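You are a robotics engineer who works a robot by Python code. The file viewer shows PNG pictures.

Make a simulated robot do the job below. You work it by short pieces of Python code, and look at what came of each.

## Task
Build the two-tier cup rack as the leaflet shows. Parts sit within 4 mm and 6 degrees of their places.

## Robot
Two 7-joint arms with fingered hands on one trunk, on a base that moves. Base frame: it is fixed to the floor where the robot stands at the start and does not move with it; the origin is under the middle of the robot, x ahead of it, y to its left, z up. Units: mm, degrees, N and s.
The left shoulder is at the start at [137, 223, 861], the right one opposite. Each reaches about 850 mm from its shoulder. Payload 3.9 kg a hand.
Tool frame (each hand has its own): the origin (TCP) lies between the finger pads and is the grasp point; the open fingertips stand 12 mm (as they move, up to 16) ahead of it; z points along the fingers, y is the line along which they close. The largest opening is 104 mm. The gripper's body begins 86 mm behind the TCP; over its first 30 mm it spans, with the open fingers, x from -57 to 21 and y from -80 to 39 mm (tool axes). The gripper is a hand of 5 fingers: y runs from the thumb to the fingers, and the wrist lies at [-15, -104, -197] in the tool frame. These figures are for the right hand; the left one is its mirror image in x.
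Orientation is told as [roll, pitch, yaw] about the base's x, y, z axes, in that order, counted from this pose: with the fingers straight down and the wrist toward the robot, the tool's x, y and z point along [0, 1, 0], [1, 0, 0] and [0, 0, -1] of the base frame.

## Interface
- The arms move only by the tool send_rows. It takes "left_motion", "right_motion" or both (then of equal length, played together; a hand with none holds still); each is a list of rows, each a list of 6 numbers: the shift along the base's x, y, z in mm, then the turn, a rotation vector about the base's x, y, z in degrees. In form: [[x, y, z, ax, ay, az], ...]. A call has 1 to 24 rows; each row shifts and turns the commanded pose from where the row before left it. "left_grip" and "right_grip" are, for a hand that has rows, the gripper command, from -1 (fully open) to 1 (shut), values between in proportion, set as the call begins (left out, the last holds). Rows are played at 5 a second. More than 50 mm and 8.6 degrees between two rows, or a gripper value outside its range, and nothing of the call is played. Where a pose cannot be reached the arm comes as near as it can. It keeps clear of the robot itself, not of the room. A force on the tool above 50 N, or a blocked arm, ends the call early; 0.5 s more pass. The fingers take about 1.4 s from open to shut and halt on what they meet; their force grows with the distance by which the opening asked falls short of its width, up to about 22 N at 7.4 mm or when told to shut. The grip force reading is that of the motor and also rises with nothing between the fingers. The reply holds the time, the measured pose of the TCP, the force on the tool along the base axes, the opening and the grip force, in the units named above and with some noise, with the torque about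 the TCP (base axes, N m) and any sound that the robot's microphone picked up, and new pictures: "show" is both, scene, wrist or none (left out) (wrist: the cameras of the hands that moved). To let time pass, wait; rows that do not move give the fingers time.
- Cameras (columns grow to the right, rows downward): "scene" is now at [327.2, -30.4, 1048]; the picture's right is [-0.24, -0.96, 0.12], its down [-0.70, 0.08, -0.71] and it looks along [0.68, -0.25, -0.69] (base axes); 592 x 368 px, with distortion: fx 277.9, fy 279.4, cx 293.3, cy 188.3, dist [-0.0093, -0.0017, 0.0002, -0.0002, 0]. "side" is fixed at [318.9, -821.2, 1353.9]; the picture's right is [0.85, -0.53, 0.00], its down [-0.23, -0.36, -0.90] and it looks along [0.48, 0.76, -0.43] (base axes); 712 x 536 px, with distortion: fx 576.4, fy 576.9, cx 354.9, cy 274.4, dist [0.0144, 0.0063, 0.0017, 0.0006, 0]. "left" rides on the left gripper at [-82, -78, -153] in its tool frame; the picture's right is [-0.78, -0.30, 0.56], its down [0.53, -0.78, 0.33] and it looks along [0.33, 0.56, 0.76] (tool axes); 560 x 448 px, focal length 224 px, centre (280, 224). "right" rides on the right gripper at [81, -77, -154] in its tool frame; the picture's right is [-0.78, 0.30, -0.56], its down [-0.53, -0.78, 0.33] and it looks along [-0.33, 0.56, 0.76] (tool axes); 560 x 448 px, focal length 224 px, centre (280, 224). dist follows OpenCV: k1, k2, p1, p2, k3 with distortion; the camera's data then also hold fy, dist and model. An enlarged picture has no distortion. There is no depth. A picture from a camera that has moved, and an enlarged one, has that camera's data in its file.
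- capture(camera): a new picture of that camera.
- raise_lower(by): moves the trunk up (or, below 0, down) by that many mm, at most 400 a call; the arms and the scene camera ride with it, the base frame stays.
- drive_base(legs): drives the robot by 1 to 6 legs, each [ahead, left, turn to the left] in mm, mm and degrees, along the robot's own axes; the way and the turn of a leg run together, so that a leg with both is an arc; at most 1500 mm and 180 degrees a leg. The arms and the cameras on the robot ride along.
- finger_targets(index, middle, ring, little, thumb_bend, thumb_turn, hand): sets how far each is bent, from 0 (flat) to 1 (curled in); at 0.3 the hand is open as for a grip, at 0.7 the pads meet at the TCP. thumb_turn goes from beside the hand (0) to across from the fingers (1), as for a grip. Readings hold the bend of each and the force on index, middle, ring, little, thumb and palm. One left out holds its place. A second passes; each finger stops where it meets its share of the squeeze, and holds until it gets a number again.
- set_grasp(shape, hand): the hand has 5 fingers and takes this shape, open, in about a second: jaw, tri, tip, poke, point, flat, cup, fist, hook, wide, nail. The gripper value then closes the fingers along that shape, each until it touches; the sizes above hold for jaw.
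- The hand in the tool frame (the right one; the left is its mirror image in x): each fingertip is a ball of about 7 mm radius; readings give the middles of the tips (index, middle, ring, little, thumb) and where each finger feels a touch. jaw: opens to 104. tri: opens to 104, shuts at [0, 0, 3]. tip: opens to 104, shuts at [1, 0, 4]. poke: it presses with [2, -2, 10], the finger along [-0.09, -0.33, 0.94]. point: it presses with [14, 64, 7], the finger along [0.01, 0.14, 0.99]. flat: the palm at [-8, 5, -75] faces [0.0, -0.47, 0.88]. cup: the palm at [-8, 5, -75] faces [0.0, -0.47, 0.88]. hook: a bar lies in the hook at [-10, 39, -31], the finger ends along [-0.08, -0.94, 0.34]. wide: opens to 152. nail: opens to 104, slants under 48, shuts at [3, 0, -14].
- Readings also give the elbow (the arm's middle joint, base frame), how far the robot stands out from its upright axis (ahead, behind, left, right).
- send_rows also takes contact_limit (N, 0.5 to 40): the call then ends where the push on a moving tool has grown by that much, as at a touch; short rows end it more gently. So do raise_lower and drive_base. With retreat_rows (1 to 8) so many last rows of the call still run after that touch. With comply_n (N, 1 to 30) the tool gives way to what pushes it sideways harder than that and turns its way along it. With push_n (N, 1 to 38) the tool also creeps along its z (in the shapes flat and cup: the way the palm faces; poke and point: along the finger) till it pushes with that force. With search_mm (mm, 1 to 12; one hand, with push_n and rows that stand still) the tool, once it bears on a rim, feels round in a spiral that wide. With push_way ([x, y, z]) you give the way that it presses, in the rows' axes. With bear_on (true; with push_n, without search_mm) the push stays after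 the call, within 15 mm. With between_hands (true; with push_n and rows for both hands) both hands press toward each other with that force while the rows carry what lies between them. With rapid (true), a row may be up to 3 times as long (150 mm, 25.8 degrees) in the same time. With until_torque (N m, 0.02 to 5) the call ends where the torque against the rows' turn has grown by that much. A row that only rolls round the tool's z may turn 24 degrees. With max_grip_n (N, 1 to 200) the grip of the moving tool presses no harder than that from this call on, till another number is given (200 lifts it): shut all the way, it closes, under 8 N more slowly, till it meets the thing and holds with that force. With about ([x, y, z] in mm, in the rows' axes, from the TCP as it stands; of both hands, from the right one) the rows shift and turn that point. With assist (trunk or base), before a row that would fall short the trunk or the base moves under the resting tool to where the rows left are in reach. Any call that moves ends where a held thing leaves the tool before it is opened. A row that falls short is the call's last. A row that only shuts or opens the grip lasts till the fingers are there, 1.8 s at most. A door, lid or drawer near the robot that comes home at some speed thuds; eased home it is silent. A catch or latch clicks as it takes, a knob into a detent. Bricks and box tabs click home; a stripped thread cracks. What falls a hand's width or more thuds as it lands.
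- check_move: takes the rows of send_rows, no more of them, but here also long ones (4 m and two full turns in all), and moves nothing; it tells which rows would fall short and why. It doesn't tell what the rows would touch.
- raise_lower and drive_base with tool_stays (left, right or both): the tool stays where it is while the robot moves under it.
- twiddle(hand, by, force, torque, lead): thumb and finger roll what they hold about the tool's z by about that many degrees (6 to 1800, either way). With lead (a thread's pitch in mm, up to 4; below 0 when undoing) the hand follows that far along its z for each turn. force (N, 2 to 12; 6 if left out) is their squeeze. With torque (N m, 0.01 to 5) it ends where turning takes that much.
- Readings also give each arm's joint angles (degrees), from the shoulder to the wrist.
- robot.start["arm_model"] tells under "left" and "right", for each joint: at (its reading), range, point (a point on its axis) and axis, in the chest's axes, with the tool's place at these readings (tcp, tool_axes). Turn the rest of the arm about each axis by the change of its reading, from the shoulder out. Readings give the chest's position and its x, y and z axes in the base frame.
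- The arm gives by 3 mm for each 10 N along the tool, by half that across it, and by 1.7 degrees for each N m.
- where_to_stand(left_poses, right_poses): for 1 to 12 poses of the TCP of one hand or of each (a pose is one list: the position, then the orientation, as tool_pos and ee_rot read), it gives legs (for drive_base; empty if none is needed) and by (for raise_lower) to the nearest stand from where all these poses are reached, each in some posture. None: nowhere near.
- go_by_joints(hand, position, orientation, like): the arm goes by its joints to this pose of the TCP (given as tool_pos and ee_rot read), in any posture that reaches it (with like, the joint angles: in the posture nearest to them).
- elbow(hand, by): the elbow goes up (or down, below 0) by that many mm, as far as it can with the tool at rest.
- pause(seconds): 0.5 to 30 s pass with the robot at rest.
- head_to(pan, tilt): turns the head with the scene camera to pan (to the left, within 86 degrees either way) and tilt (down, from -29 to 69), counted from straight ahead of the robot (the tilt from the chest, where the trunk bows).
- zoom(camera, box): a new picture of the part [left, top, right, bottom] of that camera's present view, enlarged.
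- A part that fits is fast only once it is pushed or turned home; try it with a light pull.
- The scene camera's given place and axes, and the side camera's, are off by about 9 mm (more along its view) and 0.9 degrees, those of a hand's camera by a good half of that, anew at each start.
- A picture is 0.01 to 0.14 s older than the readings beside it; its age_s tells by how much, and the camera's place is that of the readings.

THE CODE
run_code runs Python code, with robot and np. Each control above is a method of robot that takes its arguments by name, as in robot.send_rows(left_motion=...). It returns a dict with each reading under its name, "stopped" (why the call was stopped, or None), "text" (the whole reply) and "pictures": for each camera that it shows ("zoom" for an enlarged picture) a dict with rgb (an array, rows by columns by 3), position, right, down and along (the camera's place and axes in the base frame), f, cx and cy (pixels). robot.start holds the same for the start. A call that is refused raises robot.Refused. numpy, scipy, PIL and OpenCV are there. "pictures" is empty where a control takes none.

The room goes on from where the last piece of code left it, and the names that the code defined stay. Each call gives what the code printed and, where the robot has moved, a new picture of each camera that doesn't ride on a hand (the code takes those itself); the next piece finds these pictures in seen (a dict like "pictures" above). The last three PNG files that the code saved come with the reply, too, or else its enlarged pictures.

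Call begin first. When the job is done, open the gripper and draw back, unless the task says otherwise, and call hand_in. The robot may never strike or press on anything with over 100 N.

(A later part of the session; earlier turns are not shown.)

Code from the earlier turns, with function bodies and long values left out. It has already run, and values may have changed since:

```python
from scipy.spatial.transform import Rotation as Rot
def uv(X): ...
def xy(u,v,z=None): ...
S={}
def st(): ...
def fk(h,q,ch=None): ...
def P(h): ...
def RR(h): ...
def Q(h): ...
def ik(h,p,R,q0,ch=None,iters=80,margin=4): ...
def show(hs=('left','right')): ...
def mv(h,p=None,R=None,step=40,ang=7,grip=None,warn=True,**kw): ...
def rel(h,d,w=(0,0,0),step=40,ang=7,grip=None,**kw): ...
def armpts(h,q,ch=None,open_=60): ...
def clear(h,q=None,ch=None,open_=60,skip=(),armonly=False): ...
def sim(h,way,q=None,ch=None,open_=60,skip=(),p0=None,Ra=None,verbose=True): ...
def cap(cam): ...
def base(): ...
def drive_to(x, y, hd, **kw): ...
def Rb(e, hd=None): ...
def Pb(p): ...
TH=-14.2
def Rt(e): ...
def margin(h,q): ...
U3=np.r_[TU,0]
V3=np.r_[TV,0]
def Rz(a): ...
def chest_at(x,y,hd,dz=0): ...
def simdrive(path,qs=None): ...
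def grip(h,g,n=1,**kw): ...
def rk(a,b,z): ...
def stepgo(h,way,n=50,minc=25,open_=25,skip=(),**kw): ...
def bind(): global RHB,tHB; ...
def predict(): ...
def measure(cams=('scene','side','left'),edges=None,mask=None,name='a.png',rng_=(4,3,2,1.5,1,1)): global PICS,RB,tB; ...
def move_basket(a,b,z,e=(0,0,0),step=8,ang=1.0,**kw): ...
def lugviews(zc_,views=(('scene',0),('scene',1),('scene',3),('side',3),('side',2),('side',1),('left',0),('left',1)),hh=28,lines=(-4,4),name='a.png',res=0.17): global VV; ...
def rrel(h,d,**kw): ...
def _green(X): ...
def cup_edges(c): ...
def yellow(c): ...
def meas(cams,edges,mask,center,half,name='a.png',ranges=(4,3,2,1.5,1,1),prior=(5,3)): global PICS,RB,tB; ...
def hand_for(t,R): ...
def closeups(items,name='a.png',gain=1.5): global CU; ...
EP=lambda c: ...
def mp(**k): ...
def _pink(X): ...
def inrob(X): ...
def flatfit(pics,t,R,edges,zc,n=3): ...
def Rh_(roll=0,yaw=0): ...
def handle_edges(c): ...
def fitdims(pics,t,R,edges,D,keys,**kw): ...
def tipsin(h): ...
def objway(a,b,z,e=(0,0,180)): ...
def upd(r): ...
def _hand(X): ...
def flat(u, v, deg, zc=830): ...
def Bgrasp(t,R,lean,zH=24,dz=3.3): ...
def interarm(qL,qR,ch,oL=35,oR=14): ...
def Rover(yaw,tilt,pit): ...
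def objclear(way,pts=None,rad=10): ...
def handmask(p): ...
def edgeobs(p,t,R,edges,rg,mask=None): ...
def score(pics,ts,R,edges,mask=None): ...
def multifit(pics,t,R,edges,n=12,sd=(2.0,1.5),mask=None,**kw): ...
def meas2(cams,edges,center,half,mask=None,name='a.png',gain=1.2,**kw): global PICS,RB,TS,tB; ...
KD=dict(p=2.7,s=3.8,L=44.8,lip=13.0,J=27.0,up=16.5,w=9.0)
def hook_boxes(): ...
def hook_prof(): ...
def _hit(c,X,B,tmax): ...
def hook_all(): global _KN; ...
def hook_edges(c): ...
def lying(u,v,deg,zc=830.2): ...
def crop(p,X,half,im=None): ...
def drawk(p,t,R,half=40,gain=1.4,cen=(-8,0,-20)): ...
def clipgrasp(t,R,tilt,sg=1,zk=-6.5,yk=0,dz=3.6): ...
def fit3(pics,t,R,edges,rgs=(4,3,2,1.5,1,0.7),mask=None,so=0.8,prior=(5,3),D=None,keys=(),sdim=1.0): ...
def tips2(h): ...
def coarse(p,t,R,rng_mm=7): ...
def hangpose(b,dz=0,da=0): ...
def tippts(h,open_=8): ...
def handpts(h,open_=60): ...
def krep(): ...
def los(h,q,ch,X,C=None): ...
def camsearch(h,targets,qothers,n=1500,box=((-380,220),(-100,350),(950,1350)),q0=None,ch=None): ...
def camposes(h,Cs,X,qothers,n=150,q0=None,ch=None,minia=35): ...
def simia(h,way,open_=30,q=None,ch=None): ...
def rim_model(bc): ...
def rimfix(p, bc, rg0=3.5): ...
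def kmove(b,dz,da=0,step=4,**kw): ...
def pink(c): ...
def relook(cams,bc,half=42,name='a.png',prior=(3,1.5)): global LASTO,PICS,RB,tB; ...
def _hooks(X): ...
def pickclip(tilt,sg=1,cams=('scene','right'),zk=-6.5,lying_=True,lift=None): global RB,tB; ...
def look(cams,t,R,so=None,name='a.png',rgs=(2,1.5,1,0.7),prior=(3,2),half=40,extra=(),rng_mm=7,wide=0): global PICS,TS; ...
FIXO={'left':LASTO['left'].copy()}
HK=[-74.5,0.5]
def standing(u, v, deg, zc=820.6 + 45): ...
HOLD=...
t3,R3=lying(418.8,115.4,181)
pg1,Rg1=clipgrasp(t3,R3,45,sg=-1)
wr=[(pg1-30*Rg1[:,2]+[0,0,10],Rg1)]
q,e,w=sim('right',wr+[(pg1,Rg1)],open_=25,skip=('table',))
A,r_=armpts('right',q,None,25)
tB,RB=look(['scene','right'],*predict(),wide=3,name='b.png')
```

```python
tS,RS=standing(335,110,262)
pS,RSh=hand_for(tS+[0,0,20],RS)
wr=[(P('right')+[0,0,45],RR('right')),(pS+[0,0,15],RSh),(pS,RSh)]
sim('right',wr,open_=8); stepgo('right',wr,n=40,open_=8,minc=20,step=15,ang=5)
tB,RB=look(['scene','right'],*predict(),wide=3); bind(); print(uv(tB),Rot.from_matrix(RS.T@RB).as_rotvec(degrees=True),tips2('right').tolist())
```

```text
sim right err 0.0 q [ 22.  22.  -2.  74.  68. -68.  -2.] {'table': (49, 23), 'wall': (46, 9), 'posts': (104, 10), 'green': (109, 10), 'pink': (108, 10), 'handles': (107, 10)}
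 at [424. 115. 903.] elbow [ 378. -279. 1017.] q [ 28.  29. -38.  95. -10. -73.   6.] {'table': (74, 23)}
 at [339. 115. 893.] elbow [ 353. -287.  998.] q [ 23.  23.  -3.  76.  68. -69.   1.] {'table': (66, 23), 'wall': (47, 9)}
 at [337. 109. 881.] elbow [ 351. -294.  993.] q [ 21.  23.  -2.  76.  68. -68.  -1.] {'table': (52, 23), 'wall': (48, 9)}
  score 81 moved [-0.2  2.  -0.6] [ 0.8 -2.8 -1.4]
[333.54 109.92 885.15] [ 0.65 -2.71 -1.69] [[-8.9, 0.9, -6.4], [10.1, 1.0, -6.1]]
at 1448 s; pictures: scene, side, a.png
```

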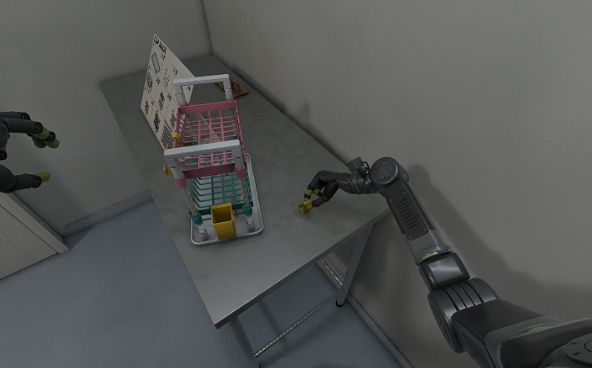

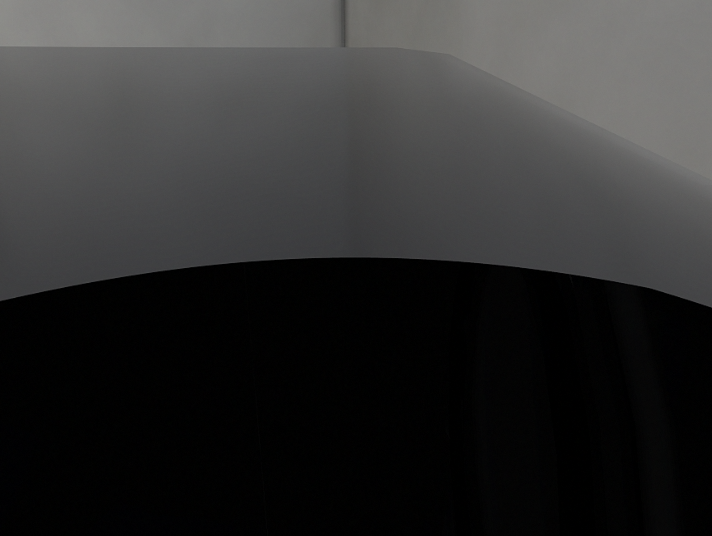

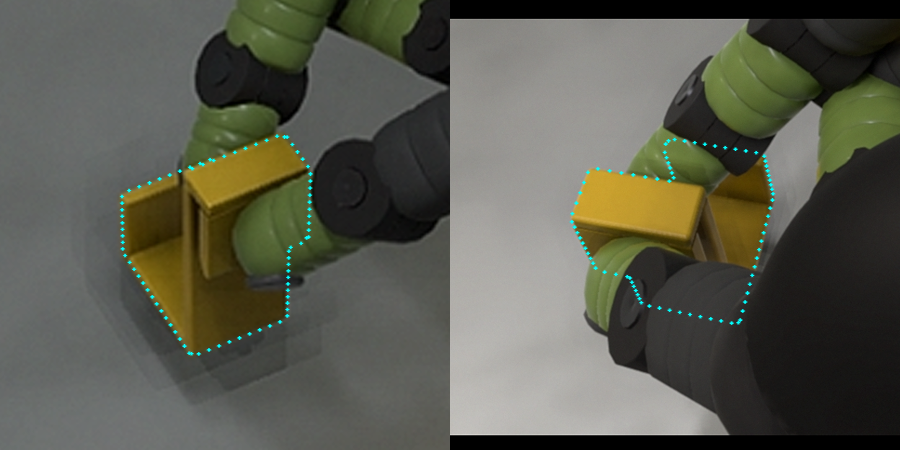

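```python
mv('right',*hand_for(tS+[0,0,8],RS),step=4,ang=1.5,warn=False); upd(robot.pause(seconds=0.5))
r=rel('right',[0,0,-12],step=1.2,contact_limit=1.6); upd(robot.pause(seconds=0.6)); show(['right']); print(uv(predict()[0]),S['right_mean force'])
if r['stopped']:
    tB,RB=look(['scene','right'],*predict(),name=None); print(uv(tB),Rot.from_matrix(RS.T@RB).as_rotvec(degrees=True))
    grip('right',0.75,n=4); grip('right',0.5,n=4); rel('right',[0,0,28],step=4)
    tB,RB=look(['scene','right'],tB,RS,wide=3,name='b.png'); print(uv(tB),Rot.from_matrix(RS.T@RB).as_rotvec(degrees=True))
    p2,R2=clipgrasp(tB,RB,107,sg=-1)
    stepgo('right',[(p2-32*R2[:,2],R2)],n=40,open_=25,minc=20,step=15,ang=5)
    tB,RB=look(['scene','right'],tB,RB,wide=3); print(uv(tB),Rot.from_matrix(RS.T@RB).as_rotvec(degrees=True))
```

```text
right [ 735.8 -367.8  860.4] [45.8, 0.1, 67.1] F [-0.9, 0.0, 2.0] M [0.04, 0.0, -0.01] w 4.2 gf 8.9 ff [9.0, 0.2, 0.1, 0.1, 8.9, 0.0] q [21.3, 21.6, -1.3, 70.5, 71.5, -66.2, -9.4]
[337.45 110.92 864.9 ] [-0.03, 0.03, 1.42]
at 1453 s; pictures: scene, side
```

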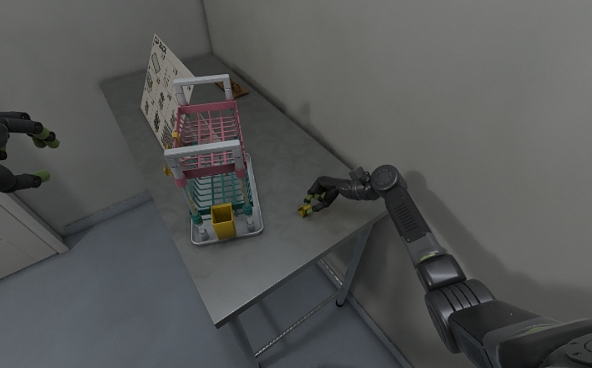

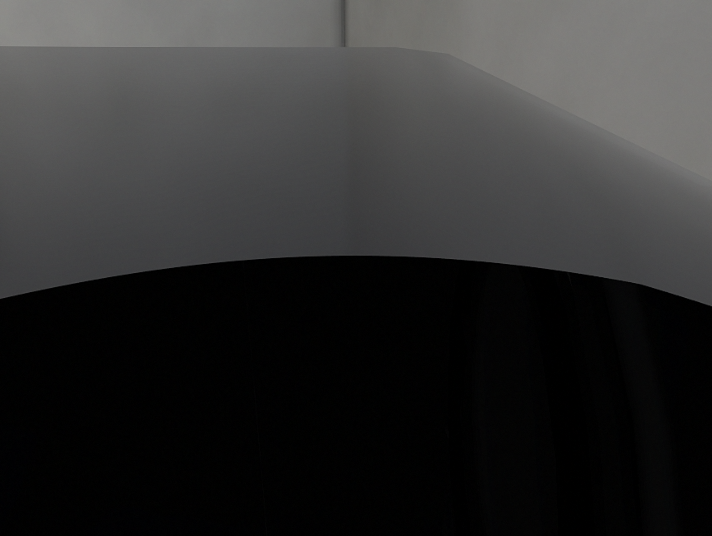

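```python
tB,RB=look(['scene','right'],*predict(),name=None); print(uv(tB),Rot.from_matrix(RS.T@RB).as_rotvec(degrees=True))
grip('right',0.75,n=4); grip('right',0.5,n=4); rel('right',[0,0,28],step=4)
tB,RB=look(['scene','right'],tB,RS,wide=3,name='b.png'); print(uv(tB),Rot.from_matrix(RS.T@RB).as_rotvec(degrees=True))
p2,R2=clipgrasp(tB,RB,107,sg=-1)
stepgo('right',[(p2-32*R2[:,2],R2)],n=40,open_=25,minc=20,step=15,ang=5)
tB,RB=look(['scene','right'],tB,RB,wide=3); print(uv(tB),Rot.from_matrix(RS.T@RB).as_rotvec(degrees=True))
```

```text
score 65 moved [-3.6 -0.9 -0.8] [-0.7  1.3  1. ]
[334.22 109.18 864.08] [-0.64  0.86  1.01]
  score 91 moved [ 0.8  0.7 -1.1] [-0.1  0.4  2.6]
[334.86 110.05 862.94] [-0.07  0.4   2.61]
 at [323. 111. 892.] elbow [ 347. -272.  998.] q [ 26.  22. -32. 100.   6. -79.  15.] {'table': (61, 23), 'posts': (82, 10), 'handles': (83, 10)}
  score 108 moved [ 2.3 -0.3  1.1] [ 0.2 -0.   1. ]
[337.2  110.33 864.  ] [0.14 0.36 3.61]
at 1468 s; pictures: scene, side, b.png, a.png
```

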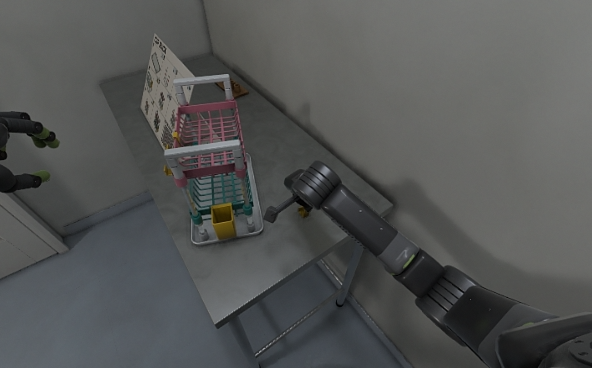

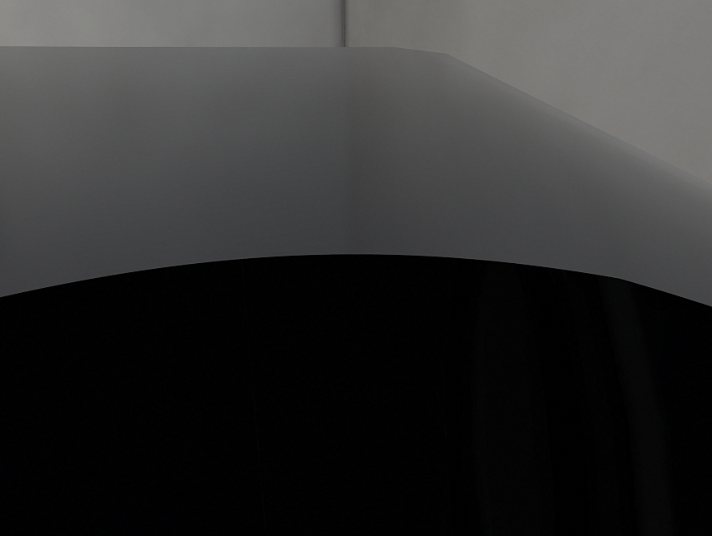

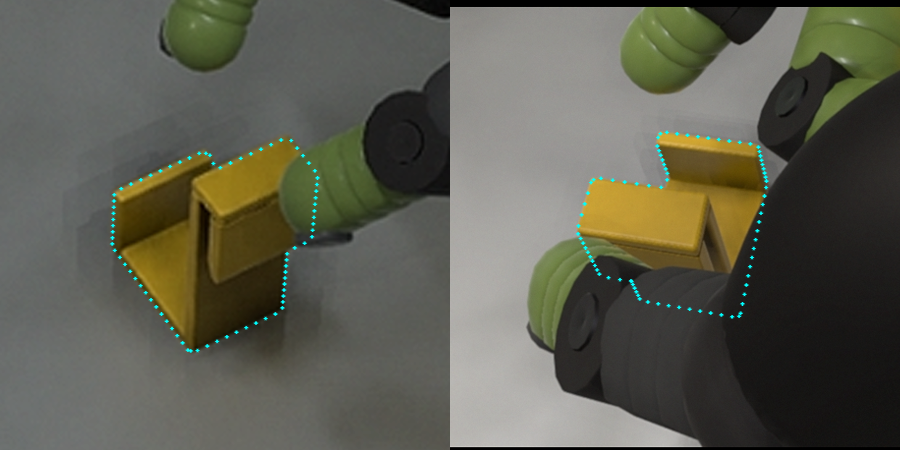

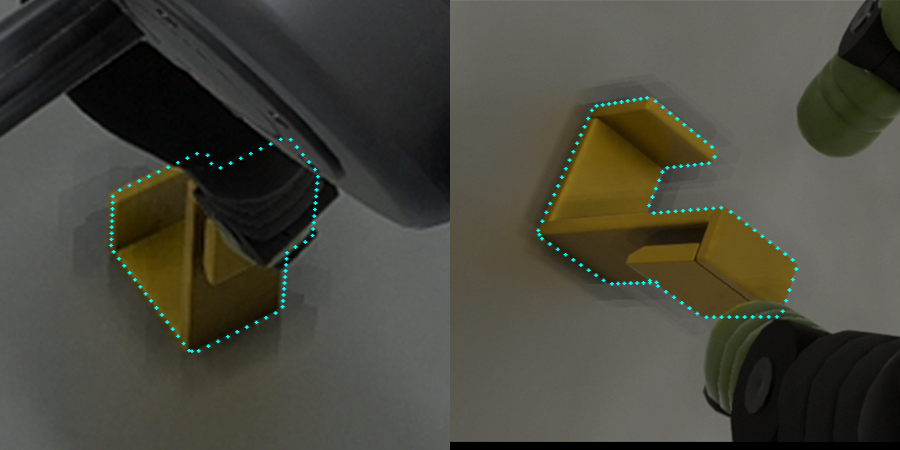

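```python
pickclip(107,sg=-1,zk=-5.5,lying_=False); print(uv(tB),Rot.from_matrix(RS.T@RB).as_rotvec(degrees=True))
rel('right',np.array([0,0,25.]),step=4); upd(robot.pause(seconds=0.6))
tB,RB=look(['scene','right'],*predict(),wide=3,name='b.png'); bind(); print(tips2('right').tolist(),Rot.from_matrix(RS.T@RB).as_rotvec(degrees=True)); show(['right'])
```

```text
score 113 moved [-0.5 -0.2 -0.3] [-0.1  0.   0. ]
  score 104 moved [-0.1 -1.2 -0.4] [-0.2  0.   0.1]
  residual [ 1.9 -1.3 -0.9] [[-20.9, -1.8, -5.7], [20.2, -1.9, -4.7]]
  score 106 moved [ 0.1  0.2 -0.2] [ 0.  0. -0.]
  residual [-1.  -0.8  0.1] [[-21.3, 1.1, -6.7], [19.8, 1.0, -5.6]]
right [ 731.4 -366.7  861.1] [-17.1, -0.3, 71.0] F [0.6, -0.5, 0.2] M [-0.01, 0.0, 0.0] w 6.6 gf 8.7 ff [8.4, 0.1, 0.1, 0.0, 8.5, 0.0] q [23.6, 23.1, -31.3, 96.4, 6.1, -73.0, 14.1]
  score 99 moved [-0.5 -0.5  0.3] [-0.3 -1.4  2.2]
[[-10.8, 0.7, -6.4], [9.5, 0.6, -5.8]]
[336.61 108.52 863.42] [-0.41 -1.02  5.87]
  score 97 moved [ 1.1 -0.9 -0.3] [-0.2 -0.3 -0.8]
[[-11.4, -0.7, -6.1], [7.8, -0.3, -4.8]] [-0.73 -1.76  5.21]
right [ 728.5 -366.6  886.5] [-16.9, 0.1, 71.1] F [-0.2, 0.0, 1.0] M [0.0, 0.01, 0.02] w 6.6 gf 8.8 ff [8.4, 0.0, 0.0, 0.0, 8.4, 0.0] q [25.2, 23.4, -30.5, 99.2, 7.9, -77.4, 13.3]
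at 1482 s; pictures: scene, side, a.png, b.png
```

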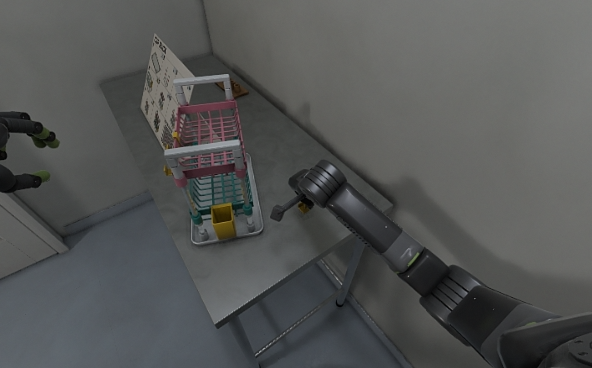

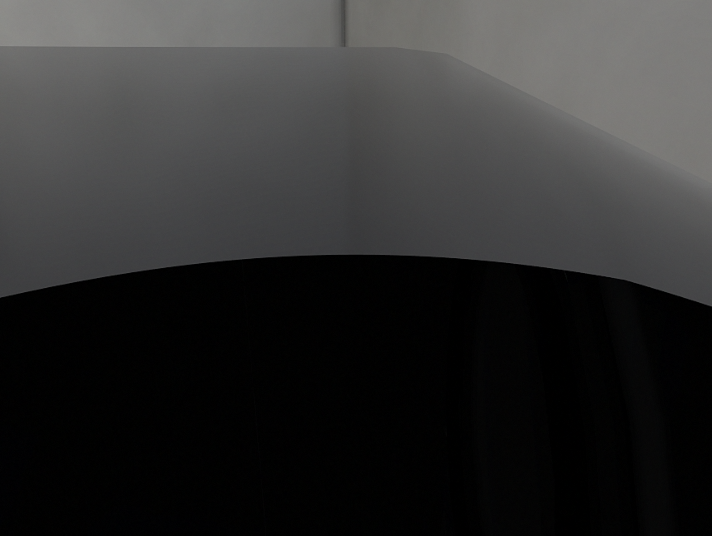

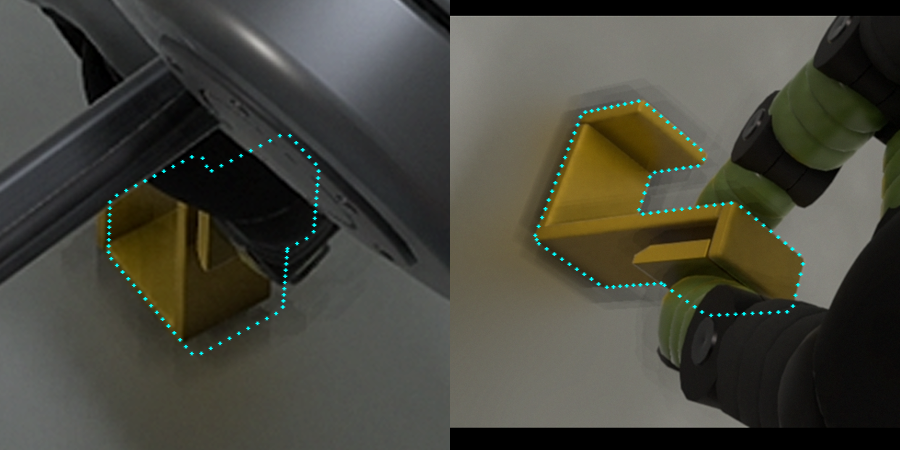

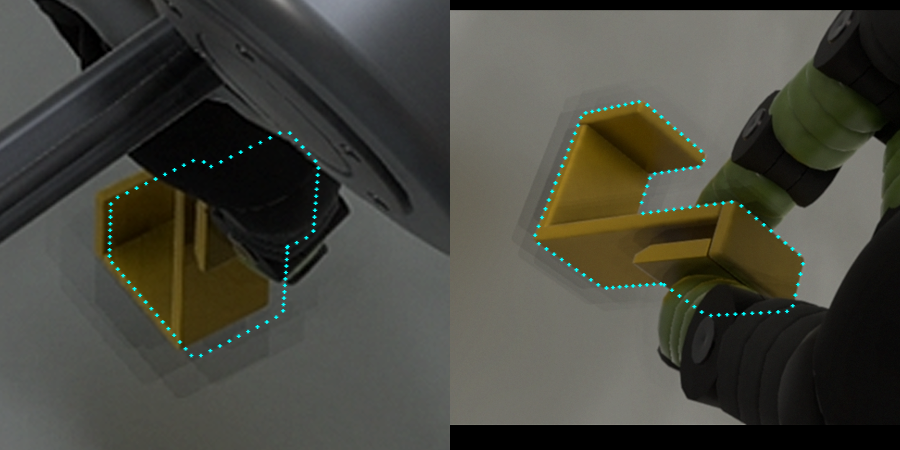

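```python
wr=[(P('right')+[0,0,100],RR('right')),(Pb([450,-230,1190]),Rb([0,-25,15]))]
if simia('right',wr,open_=8): stepgo('right',wr,n=60,open_=8,step=20,ang=5)
b=base(); w1=(*xy(-465,-330,0)[:2],b[2])
if simdrive([w1])>45:
    upd(robot.head_to(pan=-10,tilt=40)); drive_to(*w1)
    b_=75.6
    for (u,v,hd_) in [(-315,180,50),(-315,230,45),(-315,150,40),(-330,260,35)]:
        g=(*xy(u,v,0)[:2],TH+hd_); ch=chest_at(*g); print(u,v,hd_)
        q,e=ik('right',*hangpose(b_,0),np.array([90,55,-92,92,119,-65,-80.]),ch); print(q.round(0),round(e,4),margin('right',q),{k:v for k,v in clear('right',q,ch,8).items() if v[0]<70},'los',los('right',q,ch,rk(-78,75,1045)),uv(fk('right',q,ch)[2][3]).round(0))
```

```text
err 0.0 interarm 281 q [ 36.  29.   0. 133.  40. -99.  15.] {'table': 61, 'posts': 84, 'pink': 94, 'handles': 77}
 at [334. 113. 987.] elbow [ 365. -237. 1027.] q [ 34.  23. -28. 107.  13. -93.  11.] {'posts': (85, 10), 'handles': (76, 10)}
 at [ 333.   44. 1191.] elbow [ 401. -251. 1048.] q [ 37.  29.   0. 133.  40. -99.  15.] {}
drive clearance {('right', 'wall'): (102, 4), ('right', 'posts'): (135, 23), ('right', 'handles'): (105, 23)}
base [-163.3 -600.6   57.8] uv [-473.34 -335.98] out [500.0, 308.0, 488.0, 452.0]
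-315 180 50
[ 87.  57. -90.  94. 122. -61. -84.] 0.0001 41.715200189646524 {'posts': (49, 22), 'pink': (-12, 27), 'handles': (30, 22), 'hooks': (46, 19)} los 17 [ 186.   27. 1259.]
-315 230 45
[ 86.  58. -90.  97. 123. -62. -87.] 0.0001 40.7478062455837 {'posts': (49, 22), 'pink': (-12, 27), 'handles': (30, 22), 'hooks': (46, 19)} los 16 [ 170.   30. 1258.]
-315 150 40
[ 87.  36. -89.  78. 124. -64. -88.] 0.0 40.26799795009451 {'posts': (49, 22), 'pink': (-12, 27), 'handles': (30, 22), 'hooks': (46, 19)} los 16 [ 158.   32. 1254.]
-330 260 35
[ 86.  47. -89.  88. 126. -68. -93.] 0.0006 38.4047699179941 {'posts': (49, 22), 'pink': (-12, 27), 'handles': (30, 22), 'hooks': (46, 19)} los 17 [ 128.   39. 1255.]
at 1493 s; pictures: scene, side
```

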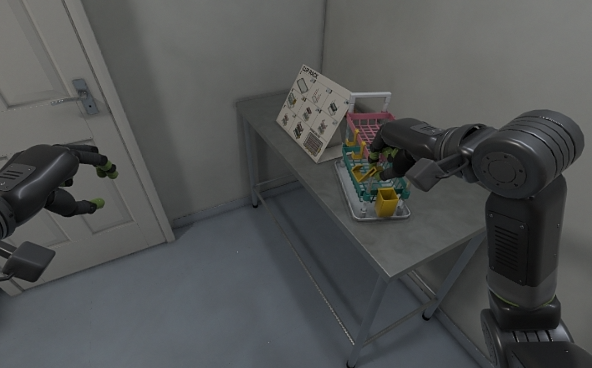

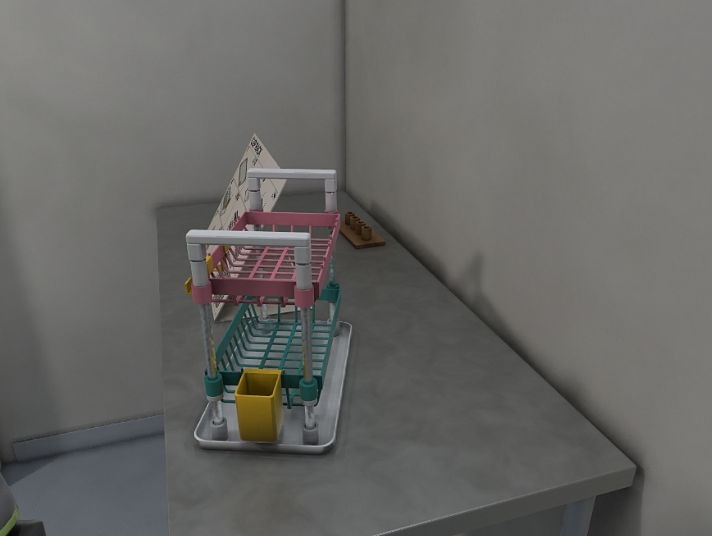

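```python
standU=(*xy(-320,230,0)[:2],TH+42)
def fromstand(g,p,R):
    b=base(); M=Rz(b[2]-g[2]); return M@(p-np.r_[g[:2],0])+np.r_[b[:2],0],M@R
pp_,RR_=fromstand(standU,*hangpose(b_,150,-40))
wr=[(pp_,RR_)]
if simia('right',wr,open_=8): stepgo('right',wr,n=60,open_=8,step=20,ang=5)
print(inrob(S['right_elbow']),Q('right'))
for k in range(3):
    z=S['right_elbow'][2]
    if z>1300: break
    upd(robot.elbow(hand='right',by=min(80,1320-z))); print(inrob(S['right_elbow']),Q('right').round(0))
b=base(); w2=(b[0],b[1],standU[2]); w3=(*xy(-450,230,0)[:2],standU[2])
print(simdrive([w2,w3,standU]))
q,e,w=sim('right',[hangpose(b_,60,-15),hangpose(b_,0)],ch=chest_at(*standU),open_=8); print(uv(fk('right',q,chest_at(*standU))[2][3]))
```

```text
err 0.0 interarm 291 q [  64.   23.  -19.   94.   91. -114.  -59.] {}
 at [-209.   49. 1203.] elbow [  -9. -195. 1191.] q [  70.   34.  -34.   95.  102. -100.  -60.] {}
[ 277.63 -398.08 1191.3 ] [  69.7   34.2  -34.4   95.3  101.9 -100.3  -60. ]
[ 250.03 -447.14 1270.6 ] [ 89.  46. -65.  95. 119. -82. -67.]
[ 235.8  -455.51 1315.8 ] [100.  49. -82.  95. 128. -74. -72.]
drive clearance {('right', 'posts'): (122, 27), ('right', 'pink'): (135, 27), ('right', 'handles'): (92, 27), ('right', 'hooks'): (140, 27)}
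92
sim right err 0.0 q [ 85.  53. -88.  93. 123. -65. -88.] {'posts': (49, 22), 'pink': (-12, 27), 'handles': (30, 22), 'hooks': (46, 19)}
[ 159.78   31.14 1251.86]
at 1503 s; pictures: scene, side
```

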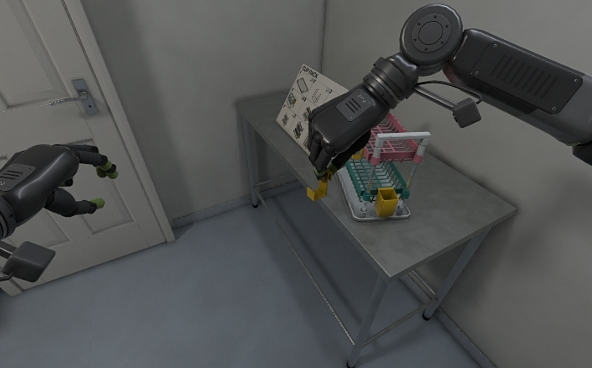

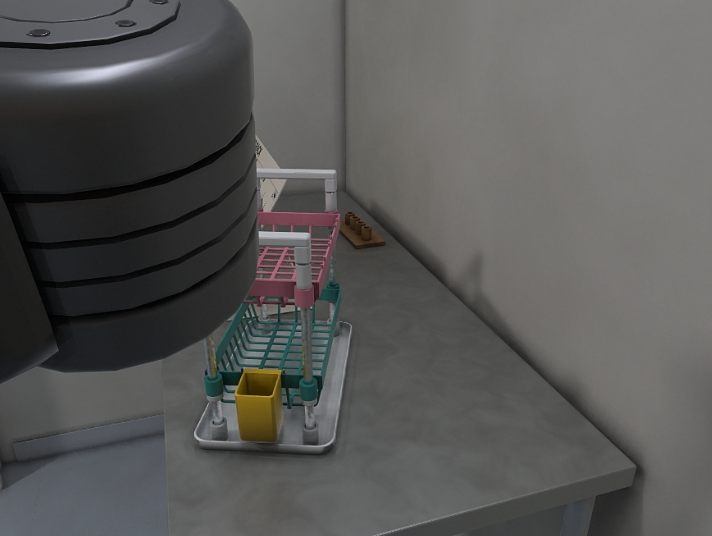

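```python
st()
print(base(), standU)
print(HOLD, HK, FIXO)
```

```text
[-163.4 -600.6   57.8] (np.float64(124.19818678568018), np.float64(-89.52920604290125), 27.8)
right [-74.5, 0.5] {'left': array([-1.49,  0.07])}
at 1503 s; pictures: scene, side
```

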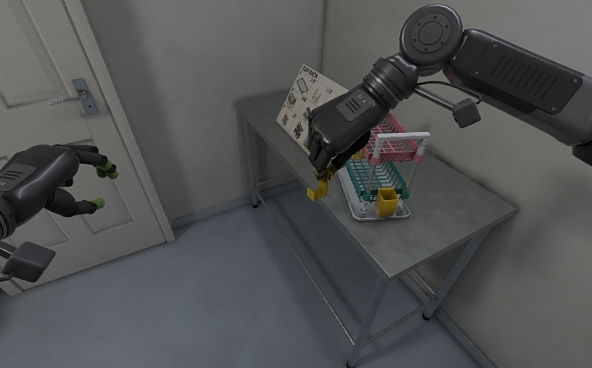

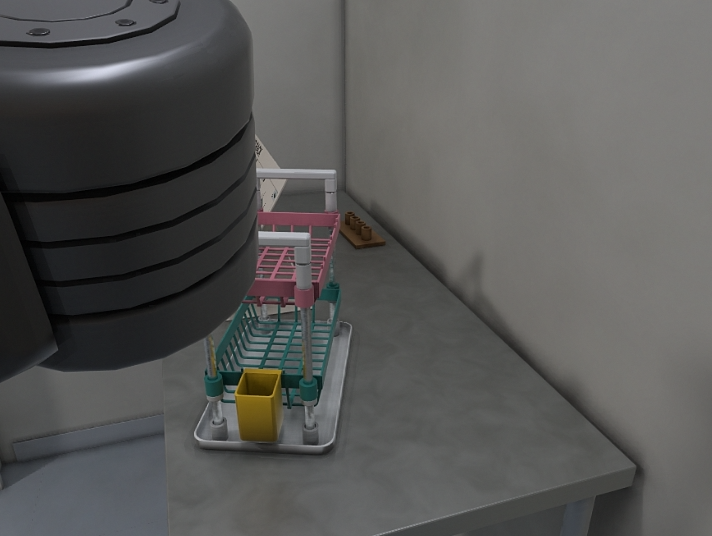

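```python
b=base(); w2=(b[0],b[1],standU[2]); w3=(*xy(-450,230,0)[:2],standU[2])
m=simdrive([w2,w3,standU])
print(m)
if m>70:
    drive_to(*w3)
print(uv(P('right')), S['right_opening'] if 'right_opening' in S else [k for k in S])
```

```text
drive clearance {('right', 'posts'): (123, 27), ('right', 'pink'): (136, 27), ('right', 'handles'): (92, 27), ('right', 'hooks'): (141, 27)}
92
base [  2.5 -57.4  26.2] uv [-445.86  231.29] out [502.0, 307.0, 487.0, 526.0]
[ -23.03  419.98 1202.  ] ['stopped', 'text', 'time_s', 'left_tool_pos', 'left_ee_rot', 'left_force', 'left_moment', 'left_grip_width', 'left_finger_force', 'left_shape', 'left_bend', 'left_finger forces', 'left_fingertips', 'left_joint angles', 'left_elbow', 'right_tool_pos', 'right_ee_rot', 'right_force', 'right_moment', 'right_grip_width', 'right_finger_force', 'right_shape', 'right_bend', 'right_finger forces', 'right_fingertips', 'right_touch', 'right_joint angles', 'right_elbow', 'trunk travel left (down, up)', 'robot x, y, heading', 'stands out', 'chest position', 'chest axes', 'head pan, tilt']
at 1509 s; pictures: scene, side
```

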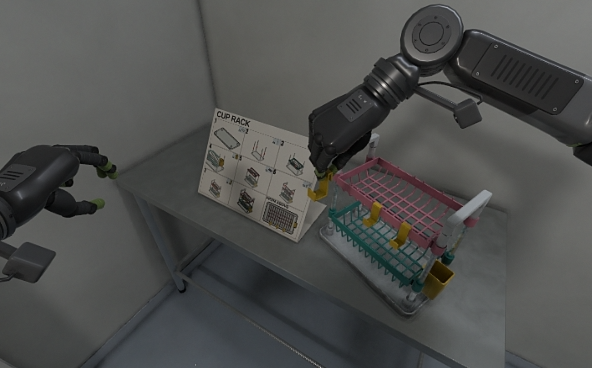

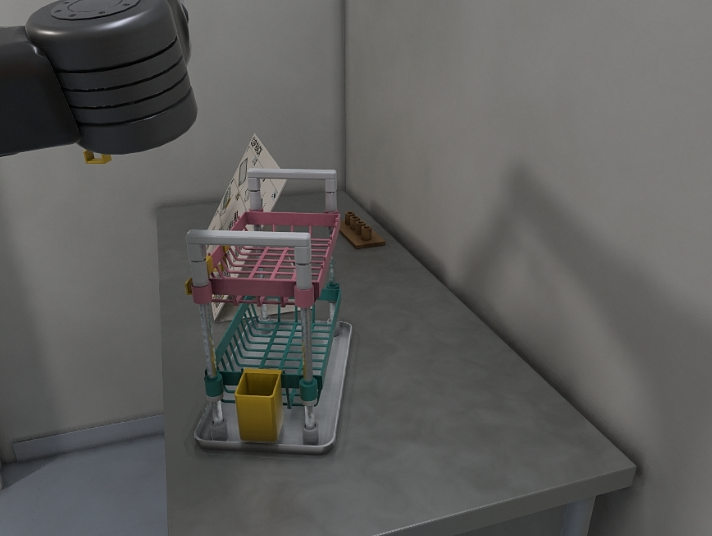

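```python
m=simdrive([standU])
if m>70: drive_to(*standU)
print(uv(P('right')),S['right_grip_width'],S['right_finger_force'],Q('right'))
tB,RB=look(['scene','right'],*predict()); bind()
b_=75.6
q,e,w=sim('right',[hangpose(b_,60,-15),hangpose(b_,0)],open_=8); print(q,e,w)
```

```text
drive clearance {('right', 'posts'): (124, 27), ('right', 'pink'): (135, 27), ('right', 'handles'): (93, 27), ('right', 'hooks'): (139, 27)}
base [122.8 -90.6  28.1] uv [-321.09  228.62] out [501.0, 307.0, 486.0, 528.0]
[  94.25  433.46 1202.5 ] 6.2 9.2 [100.4  48.8 -82.4  95.4 127.6 -73.9 -71.8]
  score 162 moved [-2.3  1.9  0.1] [ 0.  -0.6 -0.7]
sim right err 0.0 q [ 85.  53. -87.  92. 124. -66. -90.] {'posts': (47, 22), 'pink': (-12, 27), 'handles': (29, 22), 'hooks': (46, 19)}
[ 84.62  53.25 -86.92  91.77 123.85 -65.99 -89.59] 2.498883964252847e-05 {'table': (221, 23), 'wall': (290, 9), 'wallL': (857, 22), 'leaflet': (131, 27), 'stand': (515, 27), 'posts': (47, 22), 'green': (122, 23), 'counter': (845, 4), 'pink': (-12, 27), 'handles': (29, 22), 'hooks': (46, 19)}
at 1511 s; pictures: scene, side, a.png
```

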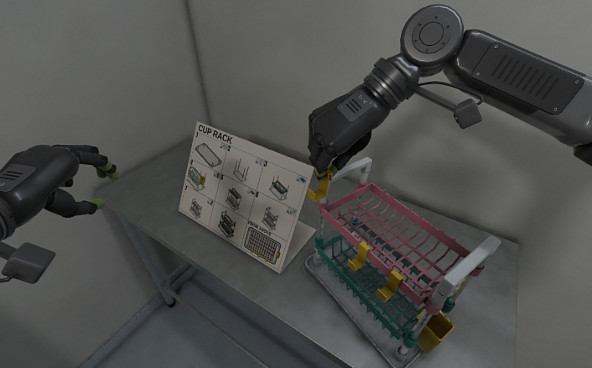

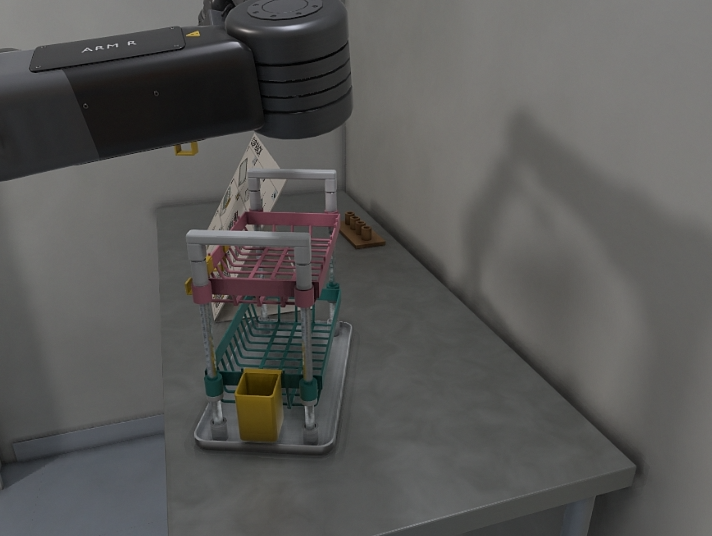

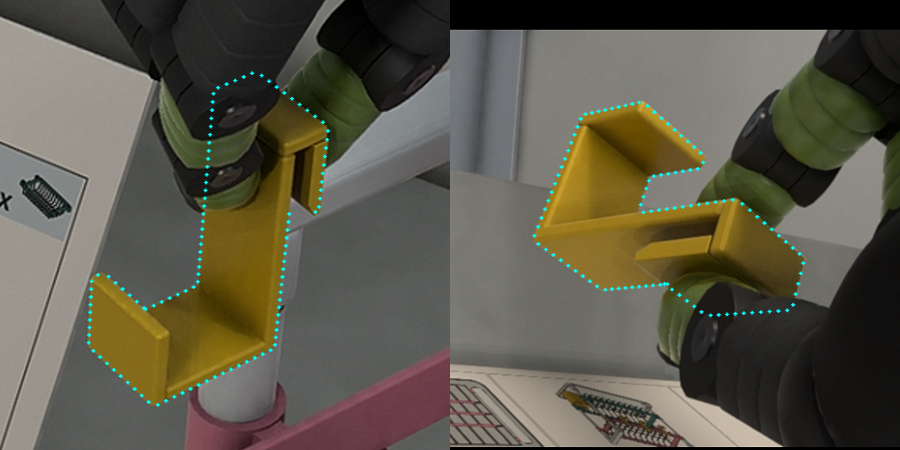

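```python
ok=stepgo('right',[hangpose(b_,100,-25),hangpose(b_,50,-15)],n=50,open_=8,step=20,ang=5,minc=15)
FIXO={}
if ok:
    upd(robot.pause(seconds=0.8))
    relook(['scene','right'],b_,half=50)
print(S['right_force'])
```

```text
at [ 118.  423. 1155.] elbow [ 162.   41. 1288.] q [ 94.  52. -82.  94. 126. -73. -78.] {'posts': (88, 27), 'handles': (63, 27)}
 at [ 125.  420. 1103.] elbow [ 157.   35. 1272.] q [ 90.  53. -86.  95. 125. -68. -83.] {'posts': (60, 27), 'pink': (38, 27), 'handles': (54, 27), 'hooks': (68, 23)}
   scene rim offset [-2.3  0.8] score 34 of 74
   right rim offset [-0.6  0.6] score 43 of 48
  fit n [87, 91] median 0.1 offs [[0.1, 0.0], [0.0, -0.0]] 
hook: da,b,dz [-15.3  73.7  51.9] rot [ 0.  -0.4 -0.3]
[-0.3, 1.4, -1.5]
at 1516 s; pictures: scene, side, a.png
```

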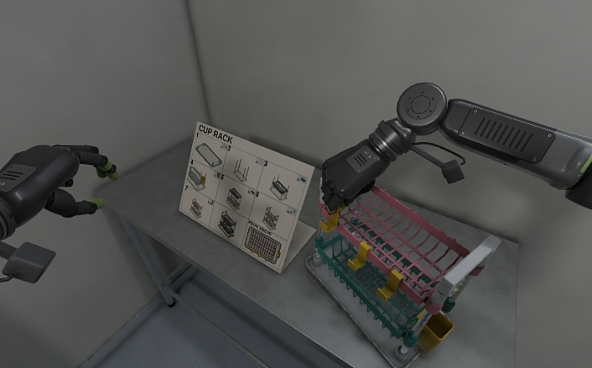

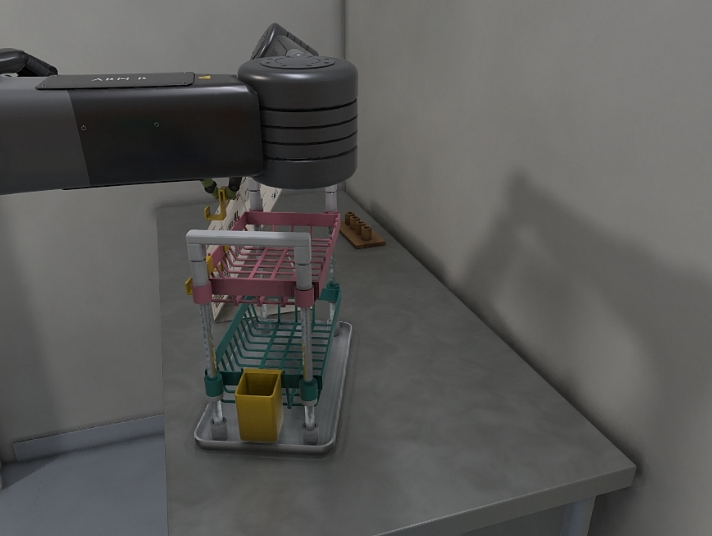

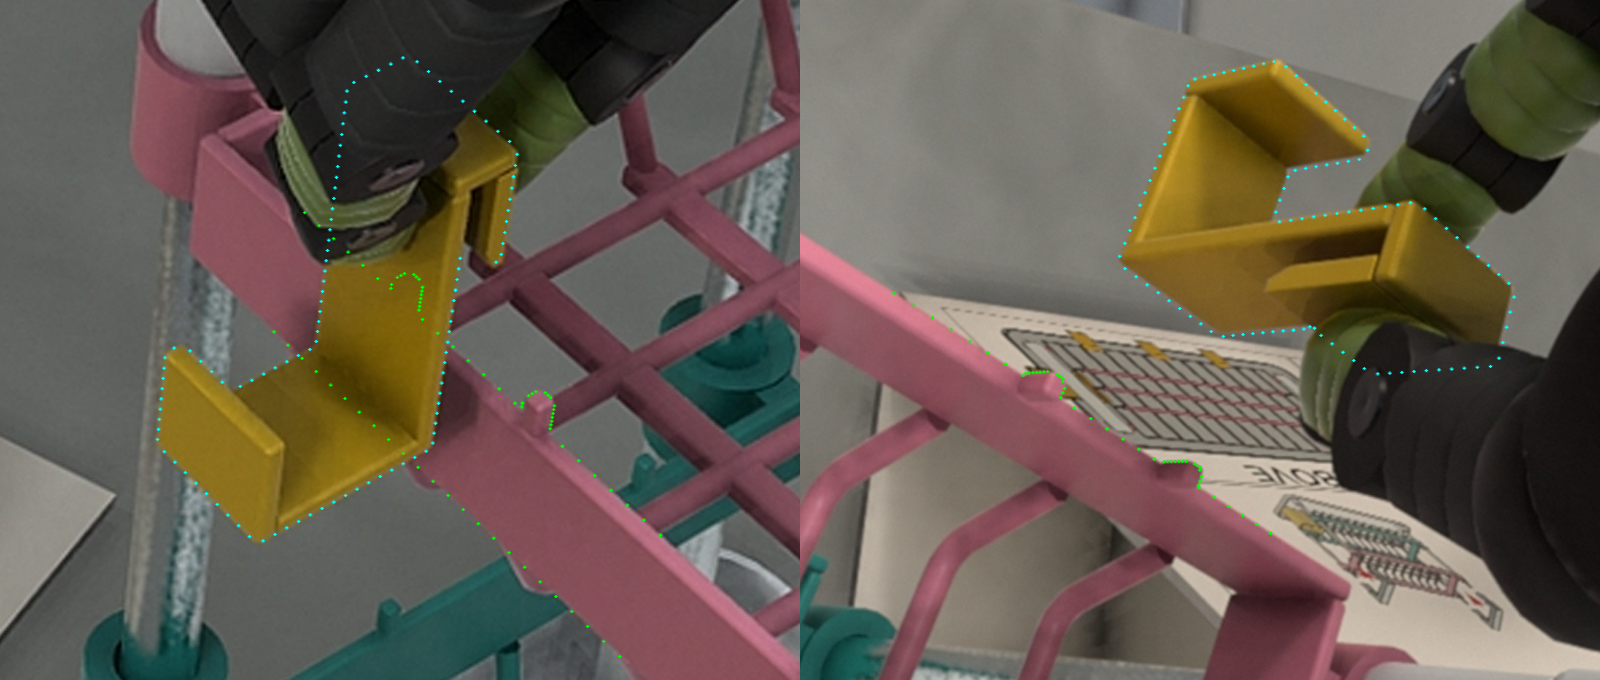

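```python
FIXO={'scene':LASTO['scene'].copy()}
kmove(b_,38,-8); relook(['scene','right'],b_,name=None)
kmove(b_,28,-4,step=3); relook(['scene','right'],b_)
print(S['right_force'], clear('right',open_=8))
```

```text
right rim offset [0.4 1. ] score 38 of 45
  fit n [87, 89] median 0.1 offs [[0.0, -0.0], [0.0, -0.0]] 
hook: da,b,dz [-7.9 74.3 38.5] rot [0.5 0.2 0.3]
   right rim offset [ 0.3 -0. ] score 26 of 45
  fit n [88, 74] median 0.1 offs [[0.0, -0.0], [-0.0, -0.0]] 
hook: da,b,dz [-4.2 76.4 29.3] rot [-0.3 -0.  -0.2]
[-0.1, 0.1, -0.6] {'table': (249, 23), 'wall': (295, 9), 'wallL': (868, 22), 'leaflet': (137, 27), 'stand': (525, 27), 'posts': (52, 27), 'green': (150, 27), 'counter': (855, 4), 'pink': (15, 27), 'handles': (39, 22), 'hooks': (62, 23)}
at 1520 s; pictures: scene, side, a.png
```

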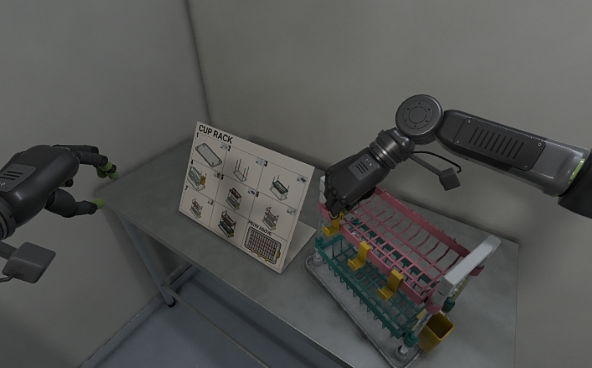

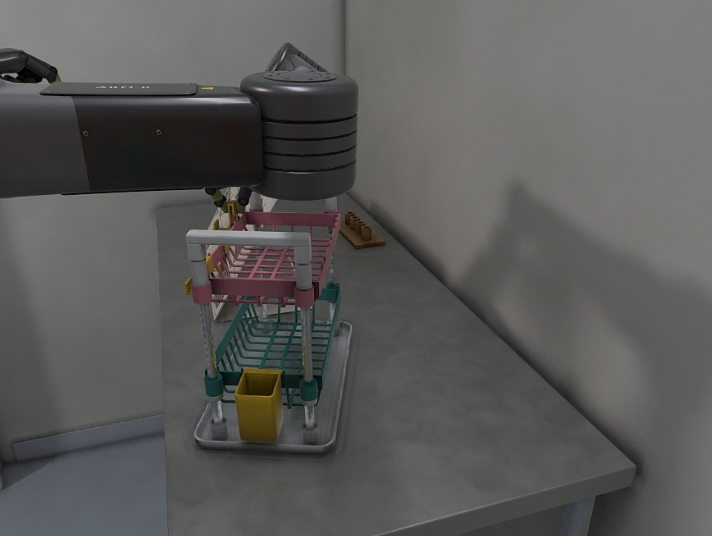

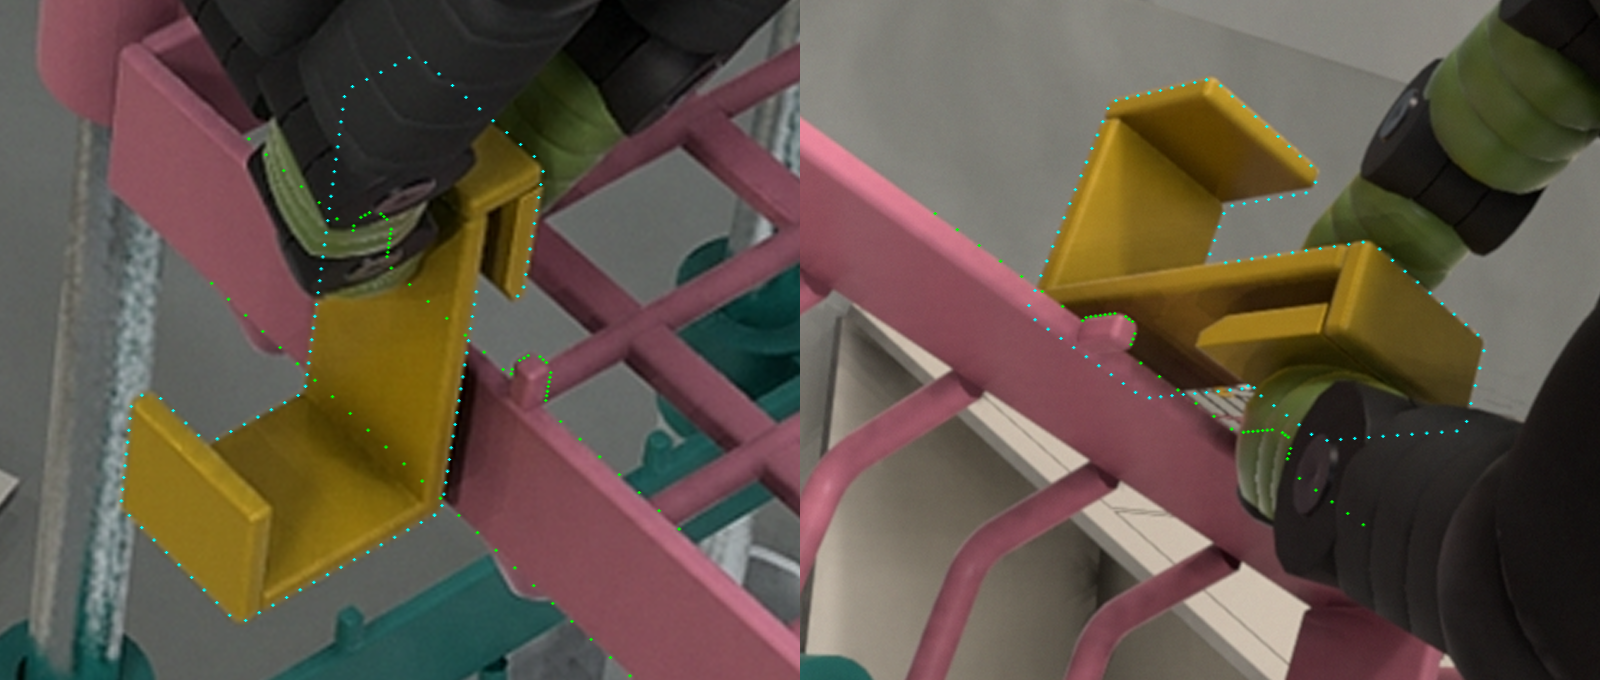

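```python
r=kmove(b_,23,-1.2,step=1.5,contact_limit=2); print(r['stopped']); relook(['scene','right'],b_)
print(S['right_force'], KD)
```

```text
None
   right rim offset [0.  1.6] score 19 of 44
  fit n [86, 67] median 0.08 offs [[0.0, 0.0], [0.0, -0.0]] 
hook: da,b,dz [-1.5 76.1 22.3] rot [-0.  -0.1 -0.1]
[-0.1, 0.5, 0.4] {'p': 2.65, 's': 4.3, 'L': np.float64(44.992577095013374), 'lip': np.float64(15.927616511920094), 'J': np.float64(27.78421752459438), 'up': np.float64(16.444795961484225), 'w': 9.75}
at 1522 s; pictures: scene, side, a.png
```

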